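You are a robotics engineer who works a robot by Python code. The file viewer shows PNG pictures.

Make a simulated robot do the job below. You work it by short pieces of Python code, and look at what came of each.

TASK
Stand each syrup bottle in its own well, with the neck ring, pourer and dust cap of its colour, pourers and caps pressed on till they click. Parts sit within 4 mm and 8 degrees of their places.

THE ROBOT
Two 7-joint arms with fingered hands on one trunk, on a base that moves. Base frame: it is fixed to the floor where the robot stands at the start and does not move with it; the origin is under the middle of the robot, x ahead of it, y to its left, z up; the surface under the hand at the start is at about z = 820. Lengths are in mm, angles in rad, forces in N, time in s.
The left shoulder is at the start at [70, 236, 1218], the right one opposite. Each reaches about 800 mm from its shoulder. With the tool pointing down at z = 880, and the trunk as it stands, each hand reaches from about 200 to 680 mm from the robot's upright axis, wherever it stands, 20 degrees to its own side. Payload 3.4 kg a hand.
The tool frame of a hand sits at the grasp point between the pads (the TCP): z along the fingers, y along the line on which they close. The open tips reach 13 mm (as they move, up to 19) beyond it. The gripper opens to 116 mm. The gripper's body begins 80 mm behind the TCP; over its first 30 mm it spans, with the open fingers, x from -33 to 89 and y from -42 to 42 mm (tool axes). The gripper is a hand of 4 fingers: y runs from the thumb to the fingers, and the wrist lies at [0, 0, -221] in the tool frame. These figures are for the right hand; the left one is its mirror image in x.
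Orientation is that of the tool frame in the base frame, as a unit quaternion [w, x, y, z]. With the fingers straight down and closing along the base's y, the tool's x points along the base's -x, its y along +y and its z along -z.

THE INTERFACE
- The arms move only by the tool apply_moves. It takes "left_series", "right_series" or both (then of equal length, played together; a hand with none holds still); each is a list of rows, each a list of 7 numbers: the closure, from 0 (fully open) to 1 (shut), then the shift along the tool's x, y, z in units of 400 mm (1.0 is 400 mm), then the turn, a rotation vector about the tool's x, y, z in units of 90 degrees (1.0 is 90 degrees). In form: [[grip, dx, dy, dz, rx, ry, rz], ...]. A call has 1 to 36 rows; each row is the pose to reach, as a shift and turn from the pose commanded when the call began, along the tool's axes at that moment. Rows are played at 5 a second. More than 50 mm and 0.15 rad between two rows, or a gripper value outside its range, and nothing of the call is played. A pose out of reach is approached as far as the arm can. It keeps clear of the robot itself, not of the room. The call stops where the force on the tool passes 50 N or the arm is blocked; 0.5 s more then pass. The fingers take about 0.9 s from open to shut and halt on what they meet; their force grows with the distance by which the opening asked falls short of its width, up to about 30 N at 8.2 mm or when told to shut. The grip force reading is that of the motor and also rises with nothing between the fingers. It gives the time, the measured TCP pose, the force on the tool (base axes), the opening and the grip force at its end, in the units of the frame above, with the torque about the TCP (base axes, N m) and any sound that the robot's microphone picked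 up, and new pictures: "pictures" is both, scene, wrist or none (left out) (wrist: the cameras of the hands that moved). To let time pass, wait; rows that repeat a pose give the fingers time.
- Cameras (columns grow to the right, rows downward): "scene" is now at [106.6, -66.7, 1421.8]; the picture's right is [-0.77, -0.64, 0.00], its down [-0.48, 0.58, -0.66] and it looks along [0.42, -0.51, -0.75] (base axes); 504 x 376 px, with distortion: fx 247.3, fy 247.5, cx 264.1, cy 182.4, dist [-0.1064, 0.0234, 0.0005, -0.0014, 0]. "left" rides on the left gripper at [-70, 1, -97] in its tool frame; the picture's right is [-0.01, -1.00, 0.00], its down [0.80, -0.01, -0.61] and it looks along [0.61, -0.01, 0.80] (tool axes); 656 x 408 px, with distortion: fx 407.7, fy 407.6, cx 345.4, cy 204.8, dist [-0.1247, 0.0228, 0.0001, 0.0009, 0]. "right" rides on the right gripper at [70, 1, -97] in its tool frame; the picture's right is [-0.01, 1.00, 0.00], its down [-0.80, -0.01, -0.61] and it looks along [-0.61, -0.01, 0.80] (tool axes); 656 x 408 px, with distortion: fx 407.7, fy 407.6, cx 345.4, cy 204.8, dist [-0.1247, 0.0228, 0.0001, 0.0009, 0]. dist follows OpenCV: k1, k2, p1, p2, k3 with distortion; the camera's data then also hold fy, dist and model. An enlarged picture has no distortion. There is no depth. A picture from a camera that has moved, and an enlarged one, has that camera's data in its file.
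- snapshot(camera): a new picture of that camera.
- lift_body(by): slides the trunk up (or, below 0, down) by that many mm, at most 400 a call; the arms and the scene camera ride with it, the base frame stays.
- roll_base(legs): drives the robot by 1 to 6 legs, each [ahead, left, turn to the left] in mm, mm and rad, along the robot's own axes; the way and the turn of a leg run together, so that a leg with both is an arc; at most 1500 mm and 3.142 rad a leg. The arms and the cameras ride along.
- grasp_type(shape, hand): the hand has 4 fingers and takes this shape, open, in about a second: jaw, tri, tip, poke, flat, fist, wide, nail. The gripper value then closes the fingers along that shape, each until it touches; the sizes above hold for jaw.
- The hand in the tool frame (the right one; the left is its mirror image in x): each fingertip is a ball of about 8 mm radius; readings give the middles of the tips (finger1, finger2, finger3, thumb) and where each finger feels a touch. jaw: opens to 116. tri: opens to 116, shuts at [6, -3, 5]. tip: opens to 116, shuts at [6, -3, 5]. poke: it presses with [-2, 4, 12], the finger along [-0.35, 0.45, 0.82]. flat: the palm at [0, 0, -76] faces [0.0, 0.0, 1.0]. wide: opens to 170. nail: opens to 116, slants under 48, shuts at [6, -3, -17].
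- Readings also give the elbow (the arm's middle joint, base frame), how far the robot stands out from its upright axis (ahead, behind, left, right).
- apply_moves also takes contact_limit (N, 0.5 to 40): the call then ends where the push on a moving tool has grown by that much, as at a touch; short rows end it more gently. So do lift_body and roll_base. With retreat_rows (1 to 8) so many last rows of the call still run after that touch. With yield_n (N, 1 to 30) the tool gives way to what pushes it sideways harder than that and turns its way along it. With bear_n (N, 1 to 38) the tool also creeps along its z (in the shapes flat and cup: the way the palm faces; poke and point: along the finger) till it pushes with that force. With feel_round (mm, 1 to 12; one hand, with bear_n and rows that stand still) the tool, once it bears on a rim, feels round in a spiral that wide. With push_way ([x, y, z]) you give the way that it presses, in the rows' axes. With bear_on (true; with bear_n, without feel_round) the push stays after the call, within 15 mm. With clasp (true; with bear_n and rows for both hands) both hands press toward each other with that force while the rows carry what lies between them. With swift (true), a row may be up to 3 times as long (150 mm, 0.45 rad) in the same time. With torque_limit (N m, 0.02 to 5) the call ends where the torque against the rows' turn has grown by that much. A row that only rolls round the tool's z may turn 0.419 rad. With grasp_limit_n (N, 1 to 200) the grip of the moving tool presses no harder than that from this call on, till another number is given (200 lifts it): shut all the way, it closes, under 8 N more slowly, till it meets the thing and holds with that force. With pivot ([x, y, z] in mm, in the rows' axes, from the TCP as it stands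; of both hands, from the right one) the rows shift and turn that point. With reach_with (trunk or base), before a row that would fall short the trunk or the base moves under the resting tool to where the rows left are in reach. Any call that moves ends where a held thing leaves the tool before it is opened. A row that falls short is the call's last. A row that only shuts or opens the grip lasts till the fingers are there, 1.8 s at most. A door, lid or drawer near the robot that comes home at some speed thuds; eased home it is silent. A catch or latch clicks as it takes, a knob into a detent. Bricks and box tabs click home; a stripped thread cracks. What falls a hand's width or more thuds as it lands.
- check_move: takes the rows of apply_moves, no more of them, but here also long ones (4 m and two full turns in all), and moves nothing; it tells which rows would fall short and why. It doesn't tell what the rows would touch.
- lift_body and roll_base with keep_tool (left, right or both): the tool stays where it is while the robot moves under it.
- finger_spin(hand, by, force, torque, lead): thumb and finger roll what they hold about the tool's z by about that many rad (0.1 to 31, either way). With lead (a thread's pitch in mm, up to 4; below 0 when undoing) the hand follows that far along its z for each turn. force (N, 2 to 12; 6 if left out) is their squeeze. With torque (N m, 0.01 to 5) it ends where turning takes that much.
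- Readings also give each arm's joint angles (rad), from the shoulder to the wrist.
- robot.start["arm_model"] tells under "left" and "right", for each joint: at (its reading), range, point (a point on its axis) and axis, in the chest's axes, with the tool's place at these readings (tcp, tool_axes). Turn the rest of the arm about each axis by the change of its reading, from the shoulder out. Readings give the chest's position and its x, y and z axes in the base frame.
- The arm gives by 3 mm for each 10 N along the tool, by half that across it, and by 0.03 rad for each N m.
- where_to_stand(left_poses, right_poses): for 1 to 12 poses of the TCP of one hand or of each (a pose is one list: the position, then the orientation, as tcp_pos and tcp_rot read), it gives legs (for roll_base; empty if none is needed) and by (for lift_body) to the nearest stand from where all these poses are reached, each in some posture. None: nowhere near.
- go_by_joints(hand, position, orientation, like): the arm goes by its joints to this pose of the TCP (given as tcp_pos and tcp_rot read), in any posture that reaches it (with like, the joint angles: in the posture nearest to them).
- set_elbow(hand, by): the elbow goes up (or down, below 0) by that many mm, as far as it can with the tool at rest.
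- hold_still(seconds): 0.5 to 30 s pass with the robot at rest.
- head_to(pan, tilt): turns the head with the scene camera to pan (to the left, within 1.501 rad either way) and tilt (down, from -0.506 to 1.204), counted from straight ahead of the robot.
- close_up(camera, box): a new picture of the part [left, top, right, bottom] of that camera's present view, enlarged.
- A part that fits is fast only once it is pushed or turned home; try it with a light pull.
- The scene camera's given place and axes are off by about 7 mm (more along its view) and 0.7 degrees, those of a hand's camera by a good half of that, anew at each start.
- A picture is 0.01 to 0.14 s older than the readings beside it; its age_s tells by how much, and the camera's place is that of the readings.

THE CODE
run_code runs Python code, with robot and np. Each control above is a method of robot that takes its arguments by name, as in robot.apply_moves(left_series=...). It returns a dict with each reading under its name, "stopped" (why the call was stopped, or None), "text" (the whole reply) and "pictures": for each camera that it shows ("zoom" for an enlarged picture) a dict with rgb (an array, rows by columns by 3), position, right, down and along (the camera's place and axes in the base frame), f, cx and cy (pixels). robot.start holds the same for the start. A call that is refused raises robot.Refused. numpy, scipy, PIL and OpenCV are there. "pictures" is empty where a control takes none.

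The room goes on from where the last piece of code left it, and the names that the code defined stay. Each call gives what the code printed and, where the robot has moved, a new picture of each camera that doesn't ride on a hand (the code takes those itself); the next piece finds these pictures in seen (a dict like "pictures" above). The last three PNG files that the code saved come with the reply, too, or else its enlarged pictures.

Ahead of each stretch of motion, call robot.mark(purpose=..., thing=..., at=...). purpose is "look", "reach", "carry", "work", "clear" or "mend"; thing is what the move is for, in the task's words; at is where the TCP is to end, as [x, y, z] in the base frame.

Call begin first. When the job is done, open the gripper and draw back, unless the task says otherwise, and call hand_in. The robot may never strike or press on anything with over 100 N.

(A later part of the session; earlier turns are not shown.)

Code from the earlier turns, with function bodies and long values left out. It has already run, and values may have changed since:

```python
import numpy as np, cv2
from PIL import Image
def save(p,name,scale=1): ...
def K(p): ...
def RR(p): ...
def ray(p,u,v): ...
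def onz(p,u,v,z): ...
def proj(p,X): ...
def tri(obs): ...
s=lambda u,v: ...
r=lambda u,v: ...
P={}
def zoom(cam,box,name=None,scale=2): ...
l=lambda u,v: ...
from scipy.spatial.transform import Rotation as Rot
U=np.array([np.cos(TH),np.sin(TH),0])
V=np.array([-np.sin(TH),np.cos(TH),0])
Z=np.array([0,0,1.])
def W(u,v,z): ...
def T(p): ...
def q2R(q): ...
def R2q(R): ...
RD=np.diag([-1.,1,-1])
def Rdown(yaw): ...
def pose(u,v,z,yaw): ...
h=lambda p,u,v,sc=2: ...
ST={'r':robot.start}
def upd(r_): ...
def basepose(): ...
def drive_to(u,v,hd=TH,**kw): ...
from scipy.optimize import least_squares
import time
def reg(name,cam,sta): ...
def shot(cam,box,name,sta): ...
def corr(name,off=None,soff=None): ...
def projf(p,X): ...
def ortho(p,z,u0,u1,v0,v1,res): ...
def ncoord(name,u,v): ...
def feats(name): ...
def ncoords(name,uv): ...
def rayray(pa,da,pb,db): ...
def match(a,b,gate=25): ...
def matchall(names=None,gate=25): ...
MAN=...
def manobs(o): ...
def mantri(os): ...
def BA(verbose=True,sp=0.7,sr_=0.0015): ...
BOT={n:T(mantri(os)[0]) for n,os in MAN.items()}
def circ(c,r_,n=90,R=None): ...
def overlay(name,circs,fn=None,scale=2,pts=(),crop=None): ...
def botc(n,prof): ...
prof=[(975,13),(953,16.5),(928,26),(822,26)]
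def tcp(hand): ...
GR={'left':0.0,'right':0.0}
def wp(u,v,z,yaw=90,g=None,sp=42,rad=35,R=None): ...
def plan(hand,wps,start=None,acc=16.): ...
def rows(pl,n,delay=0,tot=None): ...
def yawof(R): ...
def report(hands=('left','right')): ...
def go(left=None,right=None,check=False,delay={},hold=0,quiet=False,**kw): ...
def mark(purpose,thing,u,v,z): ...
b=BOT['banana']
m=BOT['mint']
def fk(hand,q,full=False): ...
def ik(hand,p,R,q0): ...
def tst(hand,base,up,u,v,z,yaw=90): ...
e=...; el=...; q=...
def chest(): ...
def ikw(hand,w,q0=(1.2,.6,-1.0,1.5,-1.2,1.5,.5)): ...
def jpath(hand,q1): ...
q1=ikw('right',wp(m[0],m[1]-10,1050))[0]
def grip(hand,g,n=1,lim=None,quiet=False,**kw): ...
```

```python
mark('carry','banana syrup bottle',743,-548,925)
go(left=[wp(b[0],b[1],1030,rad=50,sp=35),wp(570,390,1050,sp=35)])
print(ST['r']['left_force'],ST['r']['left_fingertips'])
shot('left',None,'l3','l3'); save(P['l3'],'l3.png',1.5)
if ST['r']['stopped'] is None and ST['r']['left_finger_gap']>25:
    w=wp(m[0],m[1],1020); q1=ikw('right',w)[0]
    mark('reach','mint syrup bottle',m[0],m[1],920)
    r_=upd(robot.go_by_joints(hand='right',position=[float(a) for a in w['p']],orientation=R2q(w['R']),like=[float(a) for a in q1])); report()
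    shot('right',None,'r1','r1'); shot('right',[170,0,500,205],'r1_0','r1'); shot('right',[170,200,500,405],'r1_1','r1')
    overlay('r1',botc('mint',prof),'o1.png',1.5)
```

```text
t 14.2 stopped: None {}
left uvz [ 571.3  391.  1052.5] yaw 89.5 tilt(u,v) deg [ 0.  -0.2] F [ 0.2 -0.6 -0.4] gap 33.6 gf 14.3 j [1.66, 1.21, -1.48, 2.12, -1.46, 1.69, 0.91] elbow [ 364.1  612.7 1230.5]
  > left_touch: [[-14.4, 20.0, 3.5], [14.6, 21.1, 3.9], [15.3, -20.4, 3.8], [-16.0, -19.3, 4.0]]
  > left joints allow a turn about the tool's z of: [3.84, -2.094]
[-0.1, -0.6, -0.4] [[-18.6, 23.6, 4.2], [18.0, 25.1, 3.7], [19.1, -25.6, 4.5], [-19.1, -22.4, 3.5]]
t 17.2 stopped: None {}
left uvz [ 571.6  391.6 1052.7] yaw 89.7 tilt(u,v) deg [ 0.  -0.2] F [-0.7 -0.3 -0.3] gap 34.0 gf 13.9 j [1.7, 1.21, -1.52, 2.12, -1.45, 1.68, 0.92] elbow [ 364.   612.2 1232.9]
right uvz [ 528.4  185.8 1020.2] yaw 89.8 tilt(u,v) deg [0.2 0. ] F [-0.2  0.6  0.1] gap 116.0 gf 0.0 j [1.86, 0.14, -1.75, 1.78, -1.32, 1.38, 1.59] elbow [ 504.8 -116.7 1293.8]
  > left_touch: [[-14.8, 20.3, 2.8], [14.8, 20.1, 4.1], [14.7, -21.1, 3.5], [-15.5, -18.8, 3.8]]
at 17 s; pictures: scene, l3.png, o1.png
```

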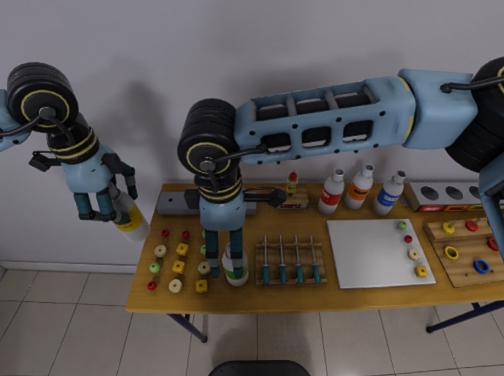

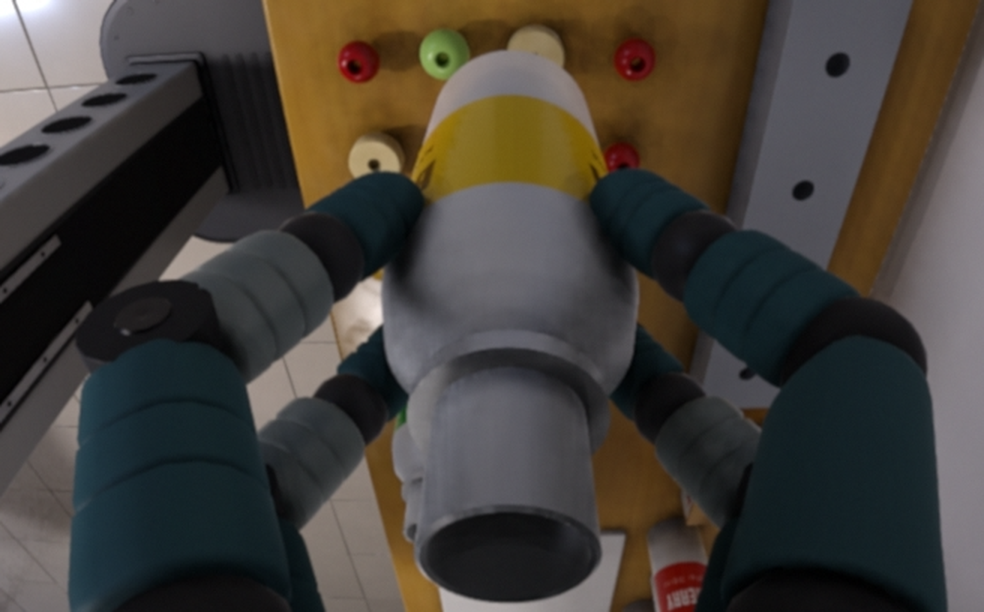

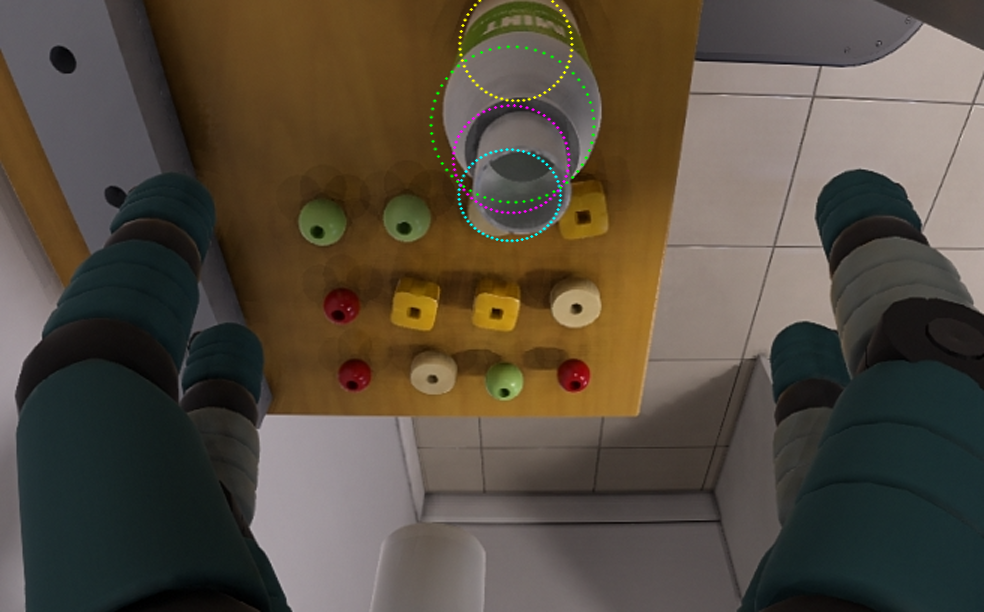

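```python
MAN['mint'].append(('r1',521,190,1.5)); MAN['banana'].append(('l1',511,217,1.5))
t0=time.time(); matchall(gate=10); BA(); print(time.time()-t0)
for n,os in MAN.items(): X,e=mantri(os); print(n,T(X),e); BOT[n]=T(X)
overlay('r1_0',botc('mint',[(BOT['mint'][2],12.5),(952,16),(823,25)]),'o1.png',1.5)
```

```text
scene [ 0.5 -2.3  6.2 -6.8 19.  -3. ] +- [1.  1.9 1.8 2.3 2.2 2.1]
left [ 2.5 -0.8 -4.7  4.8  3.5  2.2] +- [1.3 1.6 1.9 3.6 2.7 3. ]
right [ 1.3 -2.3 -1.1 -4.  -0.3 -6.4] +- [1.  1.5 2.  2.1 2.3 2.2]
l1 [ 0.  0.  0. -0.  0.  0.]
lA [ 0.2 -0.1 -0.1  0.5  0.3  0.2]
r0 [ 0.1 -0.8 -0.1  1.3  0.2  0.5]
r1 [-0.5  0.4  0.2 -1.4  0.4 -0.1]
rA [ 0.4  0.2 -0.1 -0.3 -0.6 -1. ]
s0 [-0.2 -0.4  0.1 -0.   0.7 -1. ]
s1 [-0.   0.2 -0.2 -0.1  0.2 -0.2]
s2 [ 0.1  0.  -0.1 -0.3 -0.   0.1]
sA0 [ 0.2 -0.4  0.2 -0.7  0.   1.5]
sA1 [ 0.   0.5  0.1  0.9 -0.5 -0.4]
{('s0', 'r0'): (24, 1.01), ('s0', 'sA0'): (64, 0.87), ('s0', 'sA1'): (222, 0.46), ('s0', 'rA'): (135, 0.53), ('r0', 'sA0'): (10, 1.02), ('r0', 'sA1'): (24, 0.31), ('r0', 's0'): (94, 0.51), ('sA0', 'rA'): (27, 0.83), ('sA0', 's0'): (43, 0.93), ('sA0', 'lA'): (3, 3.24), ('sA1', 'rA'): (50, 0.45), ('sA1', 'lA'): (25, 0.83), ('sA1', 's0'): (61, 0.67), ('rA', 's0'): (86, 0.78), ('rA', 'sA1'): (37, 0.17), ('lA', 'sA1'): (6, 0.68), ('s0', 's1'): (51, 0.36), ('s0', 's2'): (44, 0.23), ('s0', 'r1'): (11, 0.21), ('r0', 's1'): (3, 0.15), ('sA1', 'r1'): (10, 0.41), ('rA', 's2'): (4, 0.18), ('lA', 's1'): (13, 0.24), ('lA', 's2'): (20, 0.46), ('lA', 'r1'): (23, 0.19), ('s1', 'r1'): (4, 0.42), ('s2', 'r1'): (6, 2.52), ('rA', 'sA0'): (9, 1.45), ('s0', 'lA'): (3, 0.25), ('lA', 'sA0'): (3, 0.33), ('sA0', 'r1'): (3, 0.06), ('s0', 'l1'): (3, 0.03), ('sA1', 'l1'): (3, 0.06), ('sA0', 'l1'): (3, 0.2)}
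32.42245626449585
cherry [727.4 -69.3 975.7] [0.3, 0.7, 0.3, 1.0, 1.2]
mango [ 744.7 -153.8  975.2] [0.1, 0.1, 0.1]
curacao [ 720.7 -233.6  976. ] [0.5, 0.8, 1.1]
mint [527.  182.8 974.8] [0.7, 0.7, 0.2, 1.3, 0.2]
banana [629.  204.4 974.3] [0.3, 0.1, 0.4, 0.1]
at 17 s; pictures: o1.png
```

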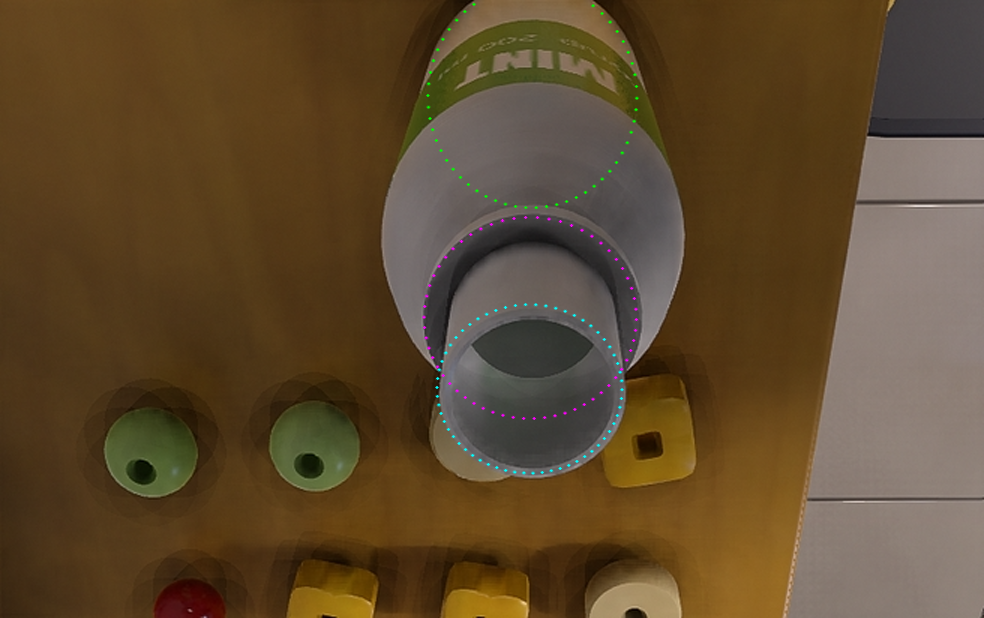

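```python
m=BOT['mint']
go(right=[wp(m[0],m[1],920,90,.45,sp=30)])
grip('right',1,lim=20)
shot('right',None,'r2','r2')
if len(ST['r'].get('right_touch',[]))>=3:
    mark('carry','mint syrup bottle',743,-632,925)
    go(right=[wp(m[0],m[1],1025,rad=50,sp=35),wp(550,90,1045,sp=35)])
shot('right',None,'r3','r3')
overlay('r2',botc('mint',[(975,12.5),(952,16),(823,25)]),'o1.png',1.5); save(P['r3'],'r3.png',1.5)
```

```text
t 19.9 stopped: None {}
right uvz [524.4 181.9 918.3] yaw 90.3 tilt(u,v) deg [-0.1 -0.1] F [ 0.4 -0.  -1.2] gap 62.8 gf 0.0 j [1.7, 0.1, -1.92, 1.78, -1.5, 1.22, 1.63] elbow [ 511.3 -105.6 1243.1]
  > left_touch: [[-15.0, 19.9, 4.2], [15.1, 21.4, 4.0], [15.7, -20.5, 4.3], [-15.5, -19.4, 4.1]]
  > right joints allow a turn about the tool's z of: [1.396, -4.538]
t 21.8 stopped: None {}
right uvz [524.6 181.9 918.2] yaw 90.3 tilt(u,v) deg [-0.1 -0.1] F [-1.  -0.1  0.3] gap 33.5 gf 15.0 j [1.7, 0.1, -1.92, 1.78, -1.5, 1.22, 1.63] elbow [ 511.3 -105.6 1243.1]
  > left_mean force: [0.0, -0.09, -0.44]
  > left_touch: [[-15.3, 19.4, 4.2], [15.2, 21.0, 4.0], [15.0, -20.6, 3.8], [-15.1, -19.2, 3.2]]
  > right_mean force: [-0.02, -0.12, -0.02]
  > right_touch: [[15.3, 19.0, 4.1], [-14.8, 21.8, 5.0], [-15.2, -20.7, 4.1], [14.6, -19.1, 4.0]]
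  > right joints allow a turn about the tool's z of: [1.396, -4.538]
tips [[19.0, 23.0, 4.3], [-20.0, 26.3, 5.1], [-19.1, -24.6, 4.3], [18.7, -22.5, 4.0]]
t 24.0 stopped: None {}
right uvz [ 551.3   89.  1046.5] yaw 89.7 tilt(u,v) deg [0.1 0.1] F [ 0.5 -0.  -0.2] gap 32.9 gf 20.2 j [1.92, 0.48, -1.75, 1.97, -1.29, 1.44, 1.44] elbow [ 479.5 -207.7 1300.4]
  > left_touch: [[-14.4, 19.7, 4.0], [14.7, 20.8, 4.4], [14.8, -20.6, 3.8], [-15.6, -19.2, 4.0]]
  > right_touch: [[15.0, 19.7, 3.6], [-15.3, 21.8, 4.2], [-15.0, -21.1, 3.6], [15.8, -18.1, 4.0]]
  > right joints allow a turn about the tool's z of: [2.269, -4.363]
at 24 s; pictures: scene, o1.png, r3.png
```

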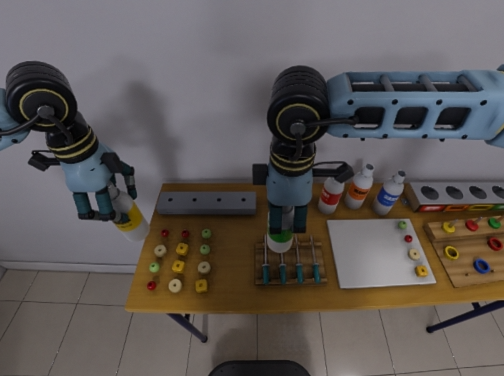

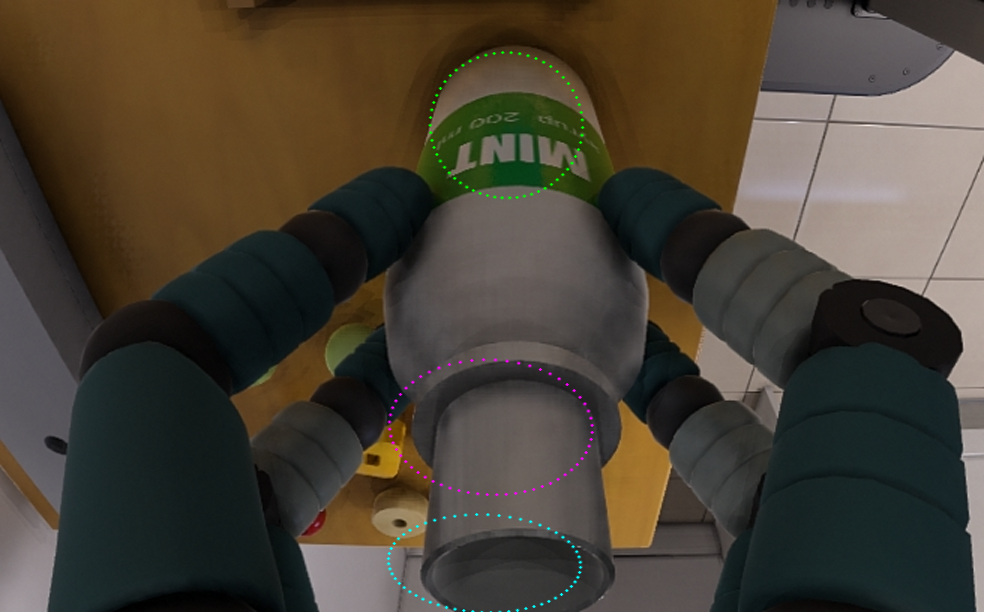

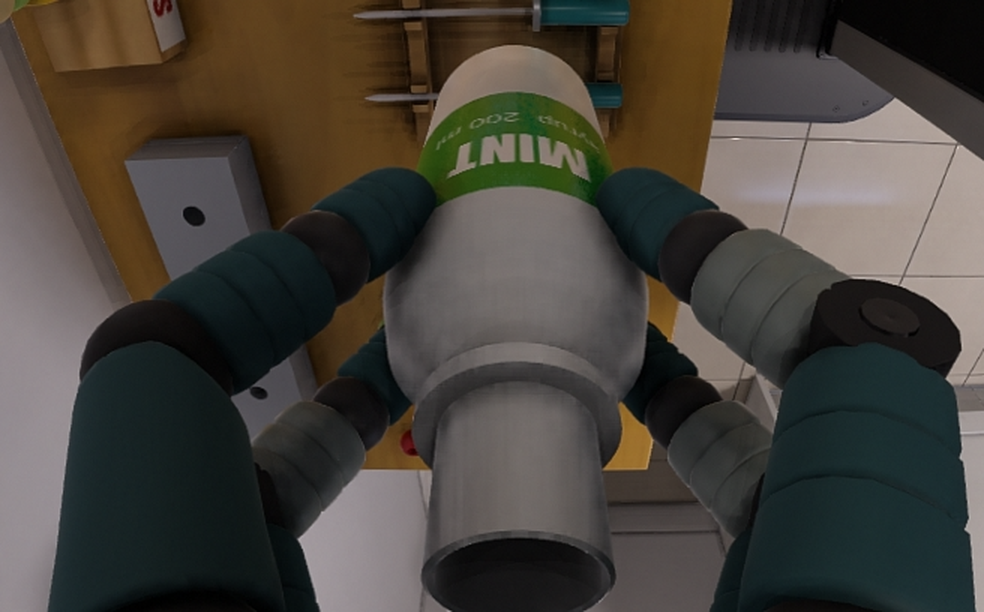

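```python
mark('carry','banana and mint syrup bottles',743,-548,925)
r_=drive_to(238,-600)
report()
shot('scene',None,'sB0','sB0'); save(P['sB0'],'sB0.png',2)
shot('left',None,'l4','l4'); shot('right',None,'r4','r4')
im=np.vstack([P['l4']['rgb'],P['r4']['rgb']]); Image.fromarray(im).resize((984,1224),Image.LANCZOS).save('lr.png')
```

```text
stopped None base [ 240.2 -609.5    0. ] -0.558
t 28.9 stopped: None {}
left uvz [ 641.  -340.6 1051.5] yaw 90.0 tilt(u,v) deg [ 0.1 -0.2] F [ 1.1 -0.4 -0.4] gap 33.6 gf 13.2 j [1.7, 1.21, -1.52, 2.12, -1.44, 1.69, 0.91] elbow [ 430.1 -118.5 1237. ]
right uvz [ 622.7 -642.8 1047.4] yaw 90.1 tilt(u,v) deg [-0.1 -0.1] F [ 0.4 -0.1 -0.4] gap 33.2 gf 20.3 j [1.92, 0.48, -1.75, 1.97, -1.29, 1.44, 1.44] elbow [ 552.6 -939.  1302.7]
  > left_touch: [[-14.5, 19.6, 3.8], [15.7, 20.7, 3.1], [15.1, -20.9, 4.5], [-15.9, -17.8, 4.0]]
  > right_touch: [[14.9, 19.1, 4.7], [-15.3, 22.1, 3.9], [-15.0, -20.7, 4.0], [16.0, -18.8, 3.6]]
at 29 s; pictures: scene, sB0.png, lr.png
```

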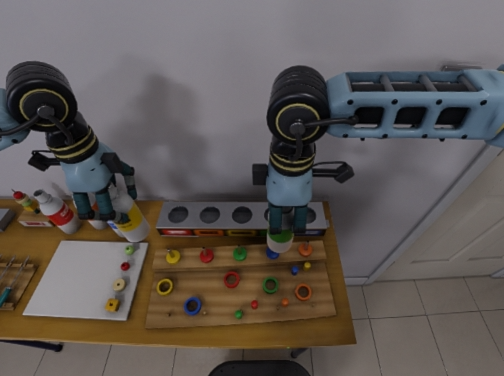

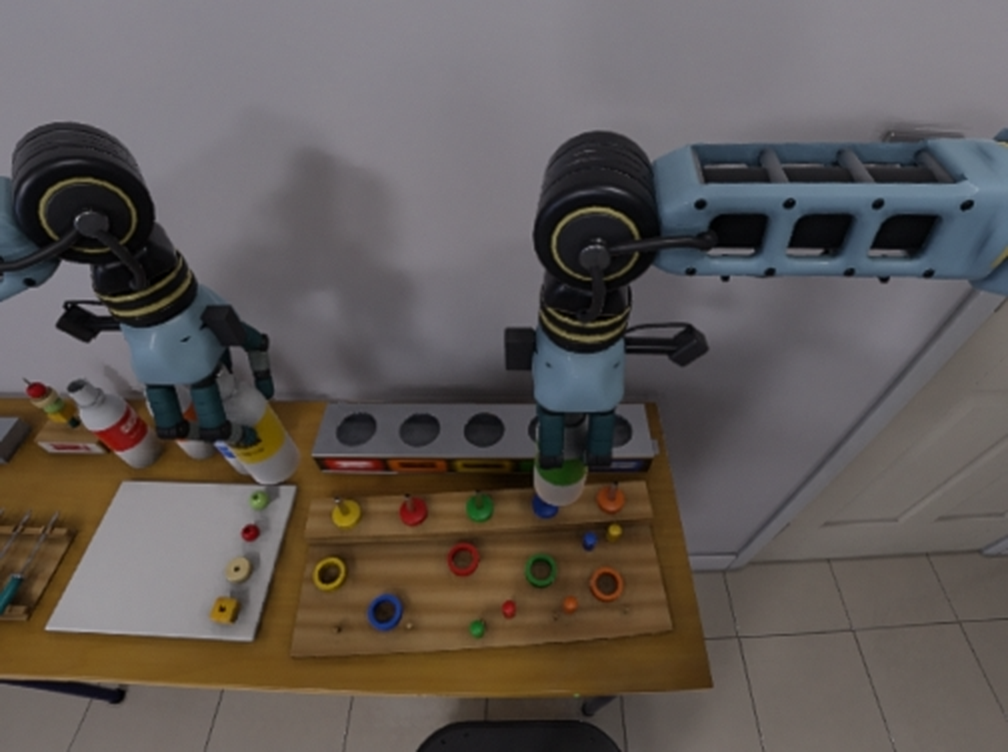

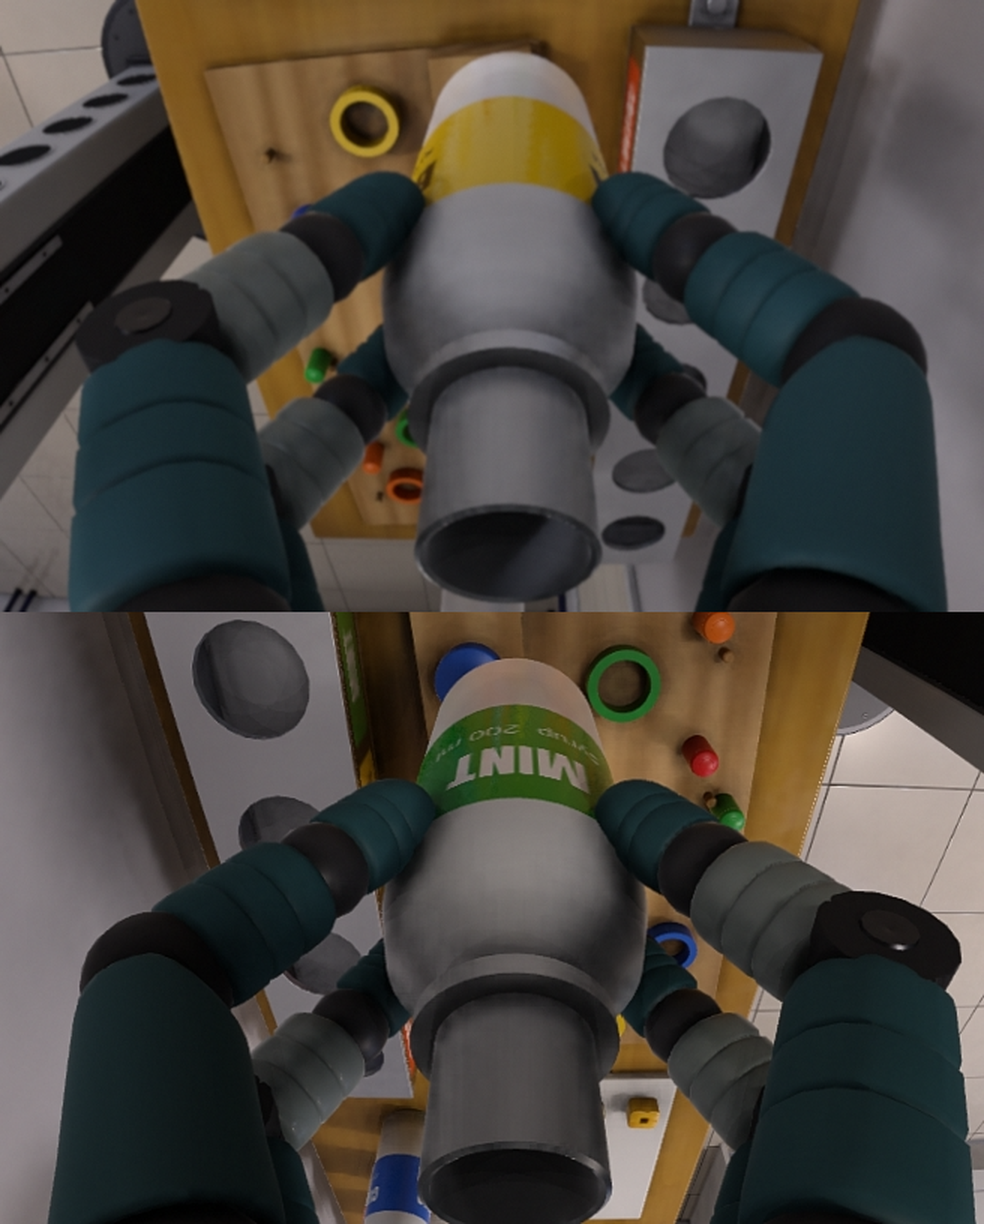

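```python
shot('scene',[145,190,265,280],'sB0_0','sB0'); shot('scene',[225,190,345,280],'sB0_1','sB0'); shot('scene',[140,245,260,335],'sB0_2','sB0'); shot('scene',[222,240,342,330],'sB0_3','sB0')
shot('scene',[0,180,160,330],'sB0_4','sB0')
shot('left',[380,0,600,140],'l4_0','l4'); shot('left',[110,0,330,140],'l4_1','l4'); shot('left',[190,220,490,408],'l4_2','l4')
shot('right',[90,0,330,150],'r4_0','r4'); shot('right',[330,0,570,150],'r4_1','r4'); shot('right',[200,200,520,408],'r4_2','r4')
for n in ('sB0_0','sB0_1','sB0_3'): save(P[n],n+'.png',2)
```

```text
at 29 s; pictures: sB0_0.png, sB0_1.png, sB0_3.png
```

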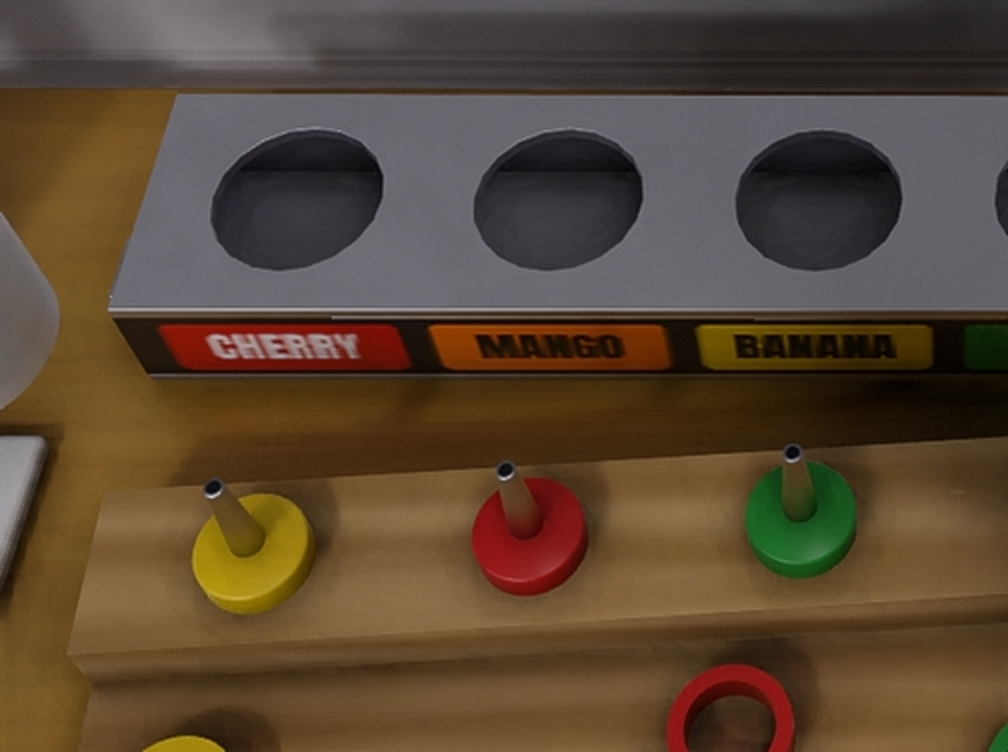

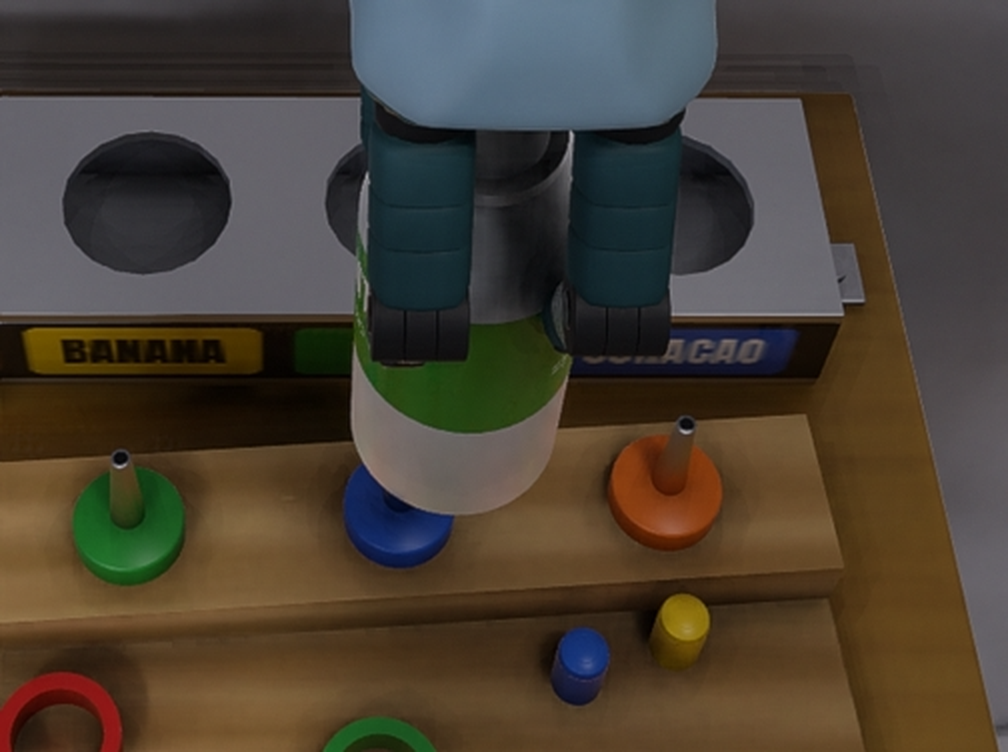

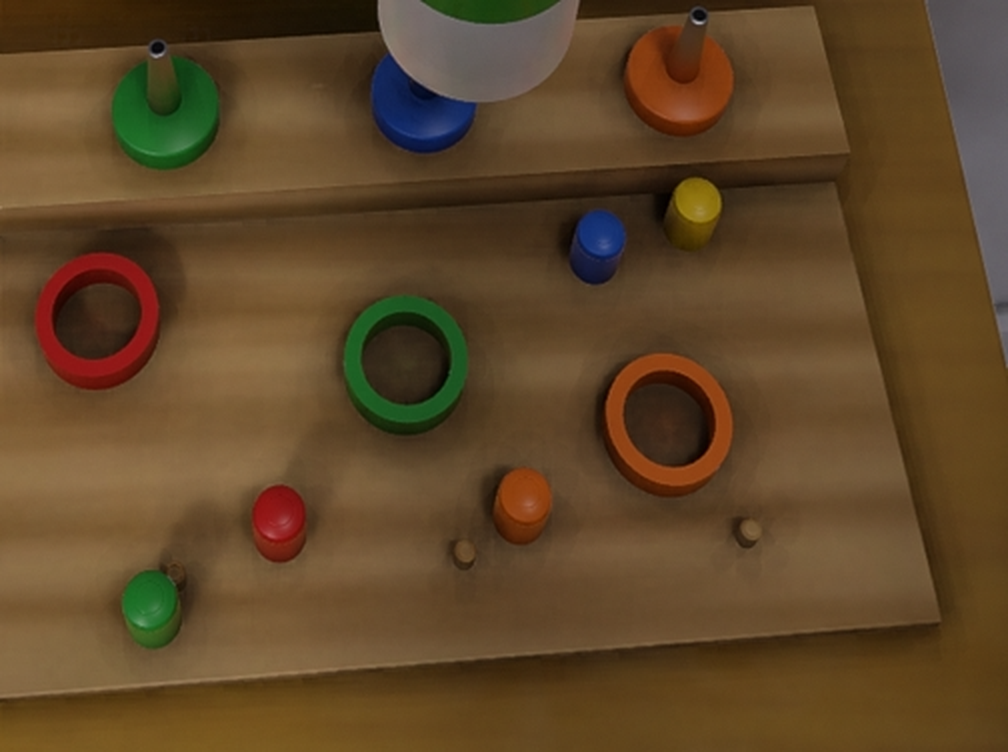

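```python
MAN.update({
'tipY':[('a2',178,185,2),('sB0_0',213,488,2),('rA',253,263,1.5)],
'tipR':[('a2',400,123,2),('sB0_0',505,469,2)],
'tipG':[('a2',609,63,2),('sB0_0',792,452,2),('rA',46,279,1.5)],
'ringY':[('a2',208,474,2),('rA',276,133,1.5),('l4',364,120,1.5),('sB0',329,573,2)],
'ringB':[('a2',483,513,2),('rA',161,80,1.5),('sB0',385,611,2)],
'ringR':[('a2',600,322,2),('rA',83,169,1.5),('sB0_3',98,313,2)],
'ringG':[('sB0_3',405,358,2),('r4',623,72,1.5),('sA0',632,281,2)],
'ringO':[('sB0_3',669,418,2),('l4',404,488,1.5),('sA0',659,266,2)],
'w1':[('sB0_0',297,198,2),('l4',717,147,1.5),('rA',315,362,1.5),('z2',99,132,1)],
'w2':[('sB0_0',558,199,2),('z2',167,118,1)],
'w3':[('sB0_0',819,200,2),('z2',232,105,1)],
'w4':[('r4',251,67,1.5),('z2',296,92,1),('l4',645,470,1.5)],
'w5':[('z2',356,79,1),('l4',634,532,1.5),('sB0_1',668,204,2)]})
for n,os in MAN.items(): X,e=mantri(os); print(n,T(X),e)
t0=time.time(); matchall(gate=12); BA(sp=1.5); print(time.time()-t0)
for n,os in MAN.items(): X,e=mantri(os); print(n,T(X),e)
```

```text
cherry [727.4 -69.3 975.7] [0.3, 0.7, 0.3, 1.0, 1.2]
mango [ 744.7 -153.8  975.2] [0.1, 0.1, 0.1]
curacao [ 720.7 -233.6  976. ] [0.5, 0.8, 1.1]
mint [527.  182.8 974.8] [0.7, 0.7, 0.2, 1.3, 0.2]
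banana [629.  204.4 974.3] [0.3, 0.1, 0.4, 0.1]
tipY [ 628.5 -394.9  896.8] [0.3, 0.3, 0.1]
tipR [ 633.8 -474.9  896.5] [0.1, 0.1]
tipG [ 639.  -554.8  896.6] [0.3, 0.1, 0.2]
ringY [ 563.4 -382.3  838.3] [1.4, 1.0, 2.3, 0.5]
ringB [ 523.4 -454.   838.5] [1.1, 0.8, 0.9]
ringR [ 583.5 -536.7  837.8] [0.9, 0.3, 0.7]
ringG [ 570.5 -628.1  835.7] [0.4, 0.9, 0.8]
ringO [ 552.9 -702.3  835.7] [1.2, 2.1, 1.4]
w1 [ 744.3 -385.   866.3] [0.7, 2.7, 1.2, 1.6]
w2 [ 743.5 -470.2  867.1] [0.6, 0.6]
w3 [ 744.6 -555.4  865.2] [0.6, 0.6]
w4 [ 744.6 -641.4  863.6] [0.3, 1.4, 1.3]
w5 [ 746.5 -726.6  862.9] [1.6, 1.3, 1.1]
scene [-0.8 -2.7  6.6 -7.8 20.5 -5.1] +- [1.2 1.8 2.  1.9 1.6 1.5]
left [ 1.2 -0.6 -3.5  2.6  4.6  7.8] +- [1.2 1.6 2.  2.5 2.2 2. ]
right [ 2.1 -1.4 -0.2 -1.8 -2.2 -7.4] +- [1.  1.5 1.9 1.8 1.9 1.7]
l1 [-0.4 -0.4 -0.1  0.1 -0.1 -0. ]
l4 [ 0.2  0.8  0.3 -0.7  1.   1.5]
lA [ 0.6 -0.6 -0.7  0.8 -0.5 -0.8]
r0 [ 0.3 -1.6 -0.2  0.5  0.1  0.3]
r1 [-0.8 -0.1  0.8 -0.7  0.9  0.2]
r2 [ 0.  -0.3 -0.1  0.1 -0.1  0. ]
r3 [ 0.3 -0.1 -0.4 -0.3 -0.   0.5]
r4 [ 0.   1.2  0.3 -0.6 -0.1  0.2]
rA [ 0.9  0.5 -0.5  0.8 -1.  -1.9]
s0 [-0.4 -1.4 -0.5 -1.5  1.1 -0.7]
s1 [-0.3  0.7 -0.2 -0.   0.  -0.2]
s2 [-0.1  0.4  0.2 -0.3 -0.4 -0.1]
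sA0 [ 0.3 -0.7 -0.2 -0.9  0.   0.8]
sA1 [-0.1  0.9  0.5  0.7 -0.6  0.1]
sB0 [ 0.5 -0.1  0.5  1.9  0.4  0.1]
{('s0', 'r0'): (24, 0.99), ('s0', 'sA0'): (64, 0.93), ('s0', 'sA1'): (222, 0.44), ('s0', 'rA'): (150, 0.52), ('r0', 'sA0'): (10, 0.97), ('r0', 'sA1'): (24, 0.35), ('r0', 's0'): (94, 0.59), ('sA0', 'rA'): (27, 0.81), ('sA0', 's0'): (43, 0.91), ('sA0', 'lA'): (3, 2.81), ('sA1', 'rA'): (50, 0.47), ('sA1', 'lA'): (25, 0.79), ('sA1', 's0'): (61, 0.67), ('rA', 's0'): (89, 0.62), ('rA', 'sA1'): (37, 0.17), ('lA', 'sA1'): (6, 0.6), ('s0', 's1'): (51, 0.34), ('s0', 's2'): (44, 0.28), ('s0', 'r1'): (11, 0.4), ('r0', 's1'): (3, 0.2), ('sA1', 'r1'): (10, 0.55), ('rA', 's2'): (4, 0.24), ('lA', 's1'): (13, 0.32), ('lA', 's2'): (20, 0.39), ('lA', 'r1'): (23, 0.24), ('s1', 'r1'): (4, 0.43), ('s2', 'r1'): (6, 2.39), ('s0', 'sB0'): (81, 0.64), ('s0', 'l4'): (30, 1.16), ('r0', 'sB0'): (4, 0.15), ('sA0', 'r3'): (3, 1.51), ('sA0', 'sB0'): (13, 0.56), ('sA1', 'sB0'): (35, 0.62), ('sA1', 'l4'): (23, 0.62), ('sA1', 'r3'): (18, 0.4), ('rA', 'sB0'): (72, 0.52), ('s0', 'r2'): (3, 0.19), ('s0', 'r4'): (3, 4.11), ('rA', 'l4'): (15, 1.31), ('s1', 'r3'): (8, 0.4), ('s2', 'r3'): (9, 0.6), ('s2', 'sB0'): (3, 0.84), ('sB0', 'l4'): (19, 0.55), ('sB0', 'r4'): (10, 0.54), ('l4', 'sB0'): (19, 0.57), ('rA', 'sA0'): (9, 1.41), ('s0', 'lA'): (3, 0.33), ('lA', 'sA0'): (3, 0.02), ('sA0', 'r1'): (3, 0.22), ('s0', 'l1'): (3, 0.02), ('sA1', 'l1'): (3, 0.03), ('sA0', 'l1'): (3, 0.02), ('sB0', 'rA'): (9, 0.5), ('sB0', 'sA0'): (6, 0.08), ('r4', 'sA0'): (3, 1.27), ('l4', 'sA0'): (3, 0.58), ('sB0', 's0'): (9, 0.38), ('l4', 'rA'): (3, 0.59), ('l4', 's0'): (3, 0.96), ('r4', 's0'): (3, 0.37), ('r4', 'l4'): (3, 0.65)}
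82.07503509521484
cherry [727.6 -68.8 974.7] [0.3, 0.8, 0.3, 1.0, 1.2]
mango [ 744.8 -153.3  974.5] [0.1, 0.1, 0.1]
curacao [ 720.7 -233.   975.6] [0.6, 0.9, 1.1]
mint [526.7 183.3 974.4] [0.8, 0.5, 0.4, 1.2, 0.3]
banana [627.6 204.4 974.9] [0.1, 0.3, 0.4, 0.0]
tipY [ 629.6 -395.4  895.6] [0.1, 0.0, 0.1]
tipR [ 634.9 -475.4  895.8] [0.4, 0.4]
tipG [ 640.  -555.4  896.2] [0.4, 0.4, 0.4]
ringY [ 564.1 -383.3  837.7] [0.9, 0.8, 1.1, 0.2]
ringB [ 524.2 -454.9  837.7] [1.0, 1.0, 0.4]
ringR [ 584.3 -537.6  837.3] [0.6, 0.6, 0.2]
ringG [ 570.8 -627.5  837.2] [1.0, 0.9, 0.8]
ringO [ 553.  -702.3  837. ] [2.0, 2.7, 1.4]
w1 [ 744.9 -386.   865.9] [0.1, 0.6, 0.6, 0.6]
w2 [ 744.9 -470.8  866. ] [0.2, 0.2]
w3 [ 746.  -556.1  864.3] [0.2, 0.2]
w4 [ 742.9 -640.2  866.3] [0.2, 0.4, 0.5]
w5 [ 745.3 -726.2  865.3] [0.1, 0.1, 0.0]
at 29 s; pictures: none, as the robot has not moved
```

```python
from scipy.ndimage import map_coordinates, gaussian_filter
IMG={}
def fimg(name):
    if name not in IMG:
        a=np.asarray(P[name]['rgb'],np.float32); a=np.sqrt(a+10)*16
        IMG[name]=np.stack([gaussian_filter(a[...,k],0.7) for k in range(3)],-1)
    return IMG[name]
def axes_of(tu,tv):
    a=Z+tu*U+tv*V; a=a/np.linalg.norm(a); e1=U-(U@a)*a; e1/=np.linalg.norm(e1); return e1,np.cross(a,e1),a
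def fpts(p,c,ax,f):
    # f: ('c',h,r,a0,a1) arc, angles (deg) from the side facing the camera; ('s',h0,h1,r0,r1) both silhouettes
    e1,e2,a=ax; d=p['position']-c; az=np.arctan2(d@e2,d@e1)
    if f[0]=='c':
        t=az+np.radians(np.linspace(f[3],f[4],max(4,int(abs(f[4]-f[3])/5)),endpoint=False)+2.5); n=np.outer(np.cos(t),e1)+np.outer(np.sin(t),e2)
        return c+f[1]*a+f[2]*n, np.cross(a,n)
    k=max(4,int((f[2]-f[1])/2)); hs=np.linspace(f[1],f[2],k); rs=np.linspace(f[3],f[4],k); rho=np.hypot(d@e1,d@e2)
    sl_=(f[4]-f[3])/(f[2]-f[1]); da=np.arccos(np.clip((f[3]+sl_*(d@a-f[1]))/rho,-1,1)); X=[];Tn=[]
    for sg in (1,-1):
        n=np.cos(az+sg*da)*e1+np.sin(az+sg*da)*e2; X.append(c+np.outer(hs,a)+np.outer(rs,n)); Tn.append(np.tile(a+sl_*n,(k,1)))
    return np.vstack(X),np.vstack(Tn)
def mpts(p,bodies):
    X=[];Tn=[]
    for c,ax,fs in bodies:
        for f in fs: x,t=fpts(p,c,ax,f); X.append(x);Tn.append(t)
    return np.vstack(X),np.vstack(Tn)
def edgefit(names,model,x0,sig,ws=(3,2,1.2,.8),thr=2.0,cams=None):
    # model(x,name)-> bodies ; sig: prior sd ; ws search half widths in mm
    x0=np.array(x0,float); x=x0.copy(); sig=np.array(sig,float); C={n:(cams or {}).get(n) or corr(n) for n in names}
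    for w in ws:
        O={}
        for n in names:
            p=C[n]; X,Tn=mpts(p,model(x,n)); uv=projf(p,X); tv=projf(p,X+.05*Tn)-uv; nv=np.c_[-tv[:,1],tv[:,0]]; nv/=np.linalg.norm(nv,axis=1,keepdims=True)+1e-12
            ppm=p['f']/np.maximum((X-p['position'])@p['along'],10); wpx=np.maximum(w*ppm,1.5); ss=np.linspace(-1,1,41)
            q=uv[:,None]+nv[:,None]*(ss[None,:,None]*wpx[:,None,None]); im=fimg(n)
            sm=lambda q:np.stack([map_coordinates(im[...,k],[q[...,1],q[...,0]],order=1,mode='nearest') for k in range(3)],-1)
            tt=np.c_[nv[:,1],-nv[:,0]][:,None]
            g=np.linalg.norm(sum(sm(q+.7*nv[:,None]+j*tt)-sm(q-.7*nv[:,None]+j*tt) for j in (-1.5,0,1.5))/3,axis=-1)
            pk=np.zeros_like(g); pk[:,1:-1]=np.where((g[:,1:-1]>=g[:,2:])&(g[:,1:-1]>g[:,:-2]),g[:,1:-1],0)
            sc=np.sqrt(pk)*np.exp(-0.7*ss**2)*(pk>thr); i=np.clip(sc.argmax(1),1,39); ar=np.arange(len(i))
            a_,b_,c_=g[ar,i-1],g[ar,i],g[ar,i+1]; off=np.clip(.5*(a_-c_)/(a_-2*b_+c_-1e-9),-1,1)
            e=uv+nv*((ss[i]+off*.05)*wpx)[:,None]; H,Wd=im.shape[:2]
            ok=(sc.max(1)>0)&(uv[:,0]>3)&(uv[:,0]<Wd-4)&(uv[:,1]>3)&(uv[:,1]<H-4)
            O[n]=(e,nv,ok,np.sqrt((.12*ppm)**2+.35**2),ppm)
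        def res(x,raw=False):
            out=[]
            for n in names:
                e,nv,ok,sg,ppm=O[n]; X,_=mpts(C[n],model(x,n))
                if len(X)!=len(e): X=X[:len(e)] if len(X)>len(e) else np.vstack([X,np.tile(X[-1],(len(e)-len(X),1))])
                d=((projf(C[n],X)-e)*nv).sum(1)
                if raw: out.append((d/ppm)[ok]); continue
                d=(d/sg)[ok]/max(1,w/1.2); out.append(np.sign(d)*np.sqrt(2*np.log1p(d*d/2)))
            return out if raw else np.concatenate(out+[(x-x0)/sig])
        x=least_squares(res,x,x_scale=sig).x
    raw=res(x,True); info={n:(int((abs(d)<.5).sum()),len(O[n][2]),round(float(np.median(abs(d))),2) if len(d) else None) for n,d in zip(names,raw)}
    EF['O']=O; EF['raw']=raw
    return x,info
EF={}
def show(name,bodies,scale=2,fn=None,tight=False,size=None):
    p=corr(name); uv=projf(p,mpts(p,bodies)[0]); im=np.asarray(P[name]['rgb'],np.uint8); o=np.zeros(2)
    if tight:
        H,Wd=im.shape[:2]; good=uv[(uv[:,0]>0)&(uv[:,0]<Wd)&(uv[:,1]>0)&(uv[:,1]<H)]
        if len(good)==0: return np.zeros((size or 300,size or 300,3),np.uint8)
        c=(good.min(0)+good.max(0))/2; hw=(good.max(0)-good.min(0)).max()*.7+4; size=size or 300; scale=size/(2*hw); o=c-hw
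        im=cv2.warpAffine(im,np.array([[scale,0,-o[0]*scale],[0,scale,-o[1]*scale]]),(size,size),flags=cv2.INTER_CUBIC); uv=(uv-o)*scale
    else: im=cv2.resize(im,None,fx=scale,fy=scale,interpolation=cv2.INTER_CUBIC); uv=(uv+.5)*scale-.5
    im=(255*(im/255.)**.75).astype(np.uint8)
    for q in uv:
        if abs(q).max()<5000: cv2.circle(im,(int(round(q[0]*16)),int(round(q[1]*16))),13,(0,255,255),-1,cv2.LINE_AA,4)
    cv2.putText(im,name,(3,14),0,.45,(255,255,255),1)
    if fn: Image.fromarray(im).save(fn)
    return im
def montage(ims,fn,cols=4):
    H=max(i.shape[0] for i in ims);Wd=max(i.shape[1] for i in ims); rws=-(-len(ims)//cols); M=np.zeros((H*rws,Wd*min(cols,len(ims)),3),np.uint8)
    for k,i in enumerate(ims): M[k//cols*H:k//cols*H+i.shape[0],k%cols*Wd:k%cols*Wd+i.shape[1]]=i
    Image.fromarray(M).save(fn)
UP=axes_of(0,0)
# bottle shape from the standing ones; h counted from the neck top
def botf(sh,neck=True):
    r_,hl,hu,rb,rn=sh
    return [('s',-145,-60,r_,r_),('c',hl,r_,-70,70),('c',hu,r_,-70,70),('c',-151,rb,-70,70)]+([('c',0,rn,90,270)] if neck else [])
nm=['cherry','mango','curacao']
def model(x,n): return [(W(x[2*i],x[2*i+1],x[6]),UP,botf(x[7:12])) for i in range(3)]
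x0=[727.6,-68.8,744.8,-153.3,720.7,-233,975,25.3,-108,-68,24.5,12.5]
x,info=edgefit(['b2','rA_3','a3'],model,x0,[2]*6+[2,1,6,6,1,1],ws=(5,4,3,2,1.2,.8)); print(np.round(x,2).tolist(),info); BSH=x[7:12]; xb=x
show('b2',model(x,0),fn='o1.png'); show('rA_3',model(x,0),1.6,fn='o2.png')
ims=[];WELL={}
for w_,ns in dict(w1=['sB0_0','l4_0'],w2=['sB0_0'],w3=['sB0_0','sB0_1'],w4=['r4_0'],w5=['l4_2']).items():
    c=T(mantri(MAN[w_])[0])
    for n in ns:
        md=lambda x,n:[(W(x[0],x[1],866),UP,[('c',0,x[2],0,360)])]
        x,info=edgefit([n],md,[c[0],c[1],27.3],[3,3,1]); print(w_,np.round(x,2).tolist(),info); ims.append(show(n,md(x,n),tight=True))
montage(ims,'o3.png')
```

```text
[727.96, -68.81, 744.9, -153.47, 722.5, -233.69, 974.43, 26.2, -107.91, -68.41, 26.77, 10.88] {'b2': (542, 612, 0.16), 'rA_3': (536, 612, 0.15), 'a3': (434, 612, 0.15)}
w1 [744.77, -386.01, 27.18] {'sB0_0': (72, 72, 0.07)}
w1 [745.76, -387.38, 27.43] {'l4_0': (72, 72, 0.09)}
w2 [745.0, -470.93, 27.25] {'sB0_0': (72, 72, 0.07)}
w3 [745.33, -556.03, 27.27] {'sB0_0': (72, 72, 0.06)}
w3 [745.38, -556.05, 27.28] {'sB0_1': (72, 72, 0.08)}
w4 [743.83, -638.69, 27.51] {'r4_0': (72, 72, 0.07)}
w5 [744.81, -728.23, 27.08] {'l4_2': (72, 72, 0.09)}
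at 29 s; pictures: o1.png, o2.png, o3.png
```

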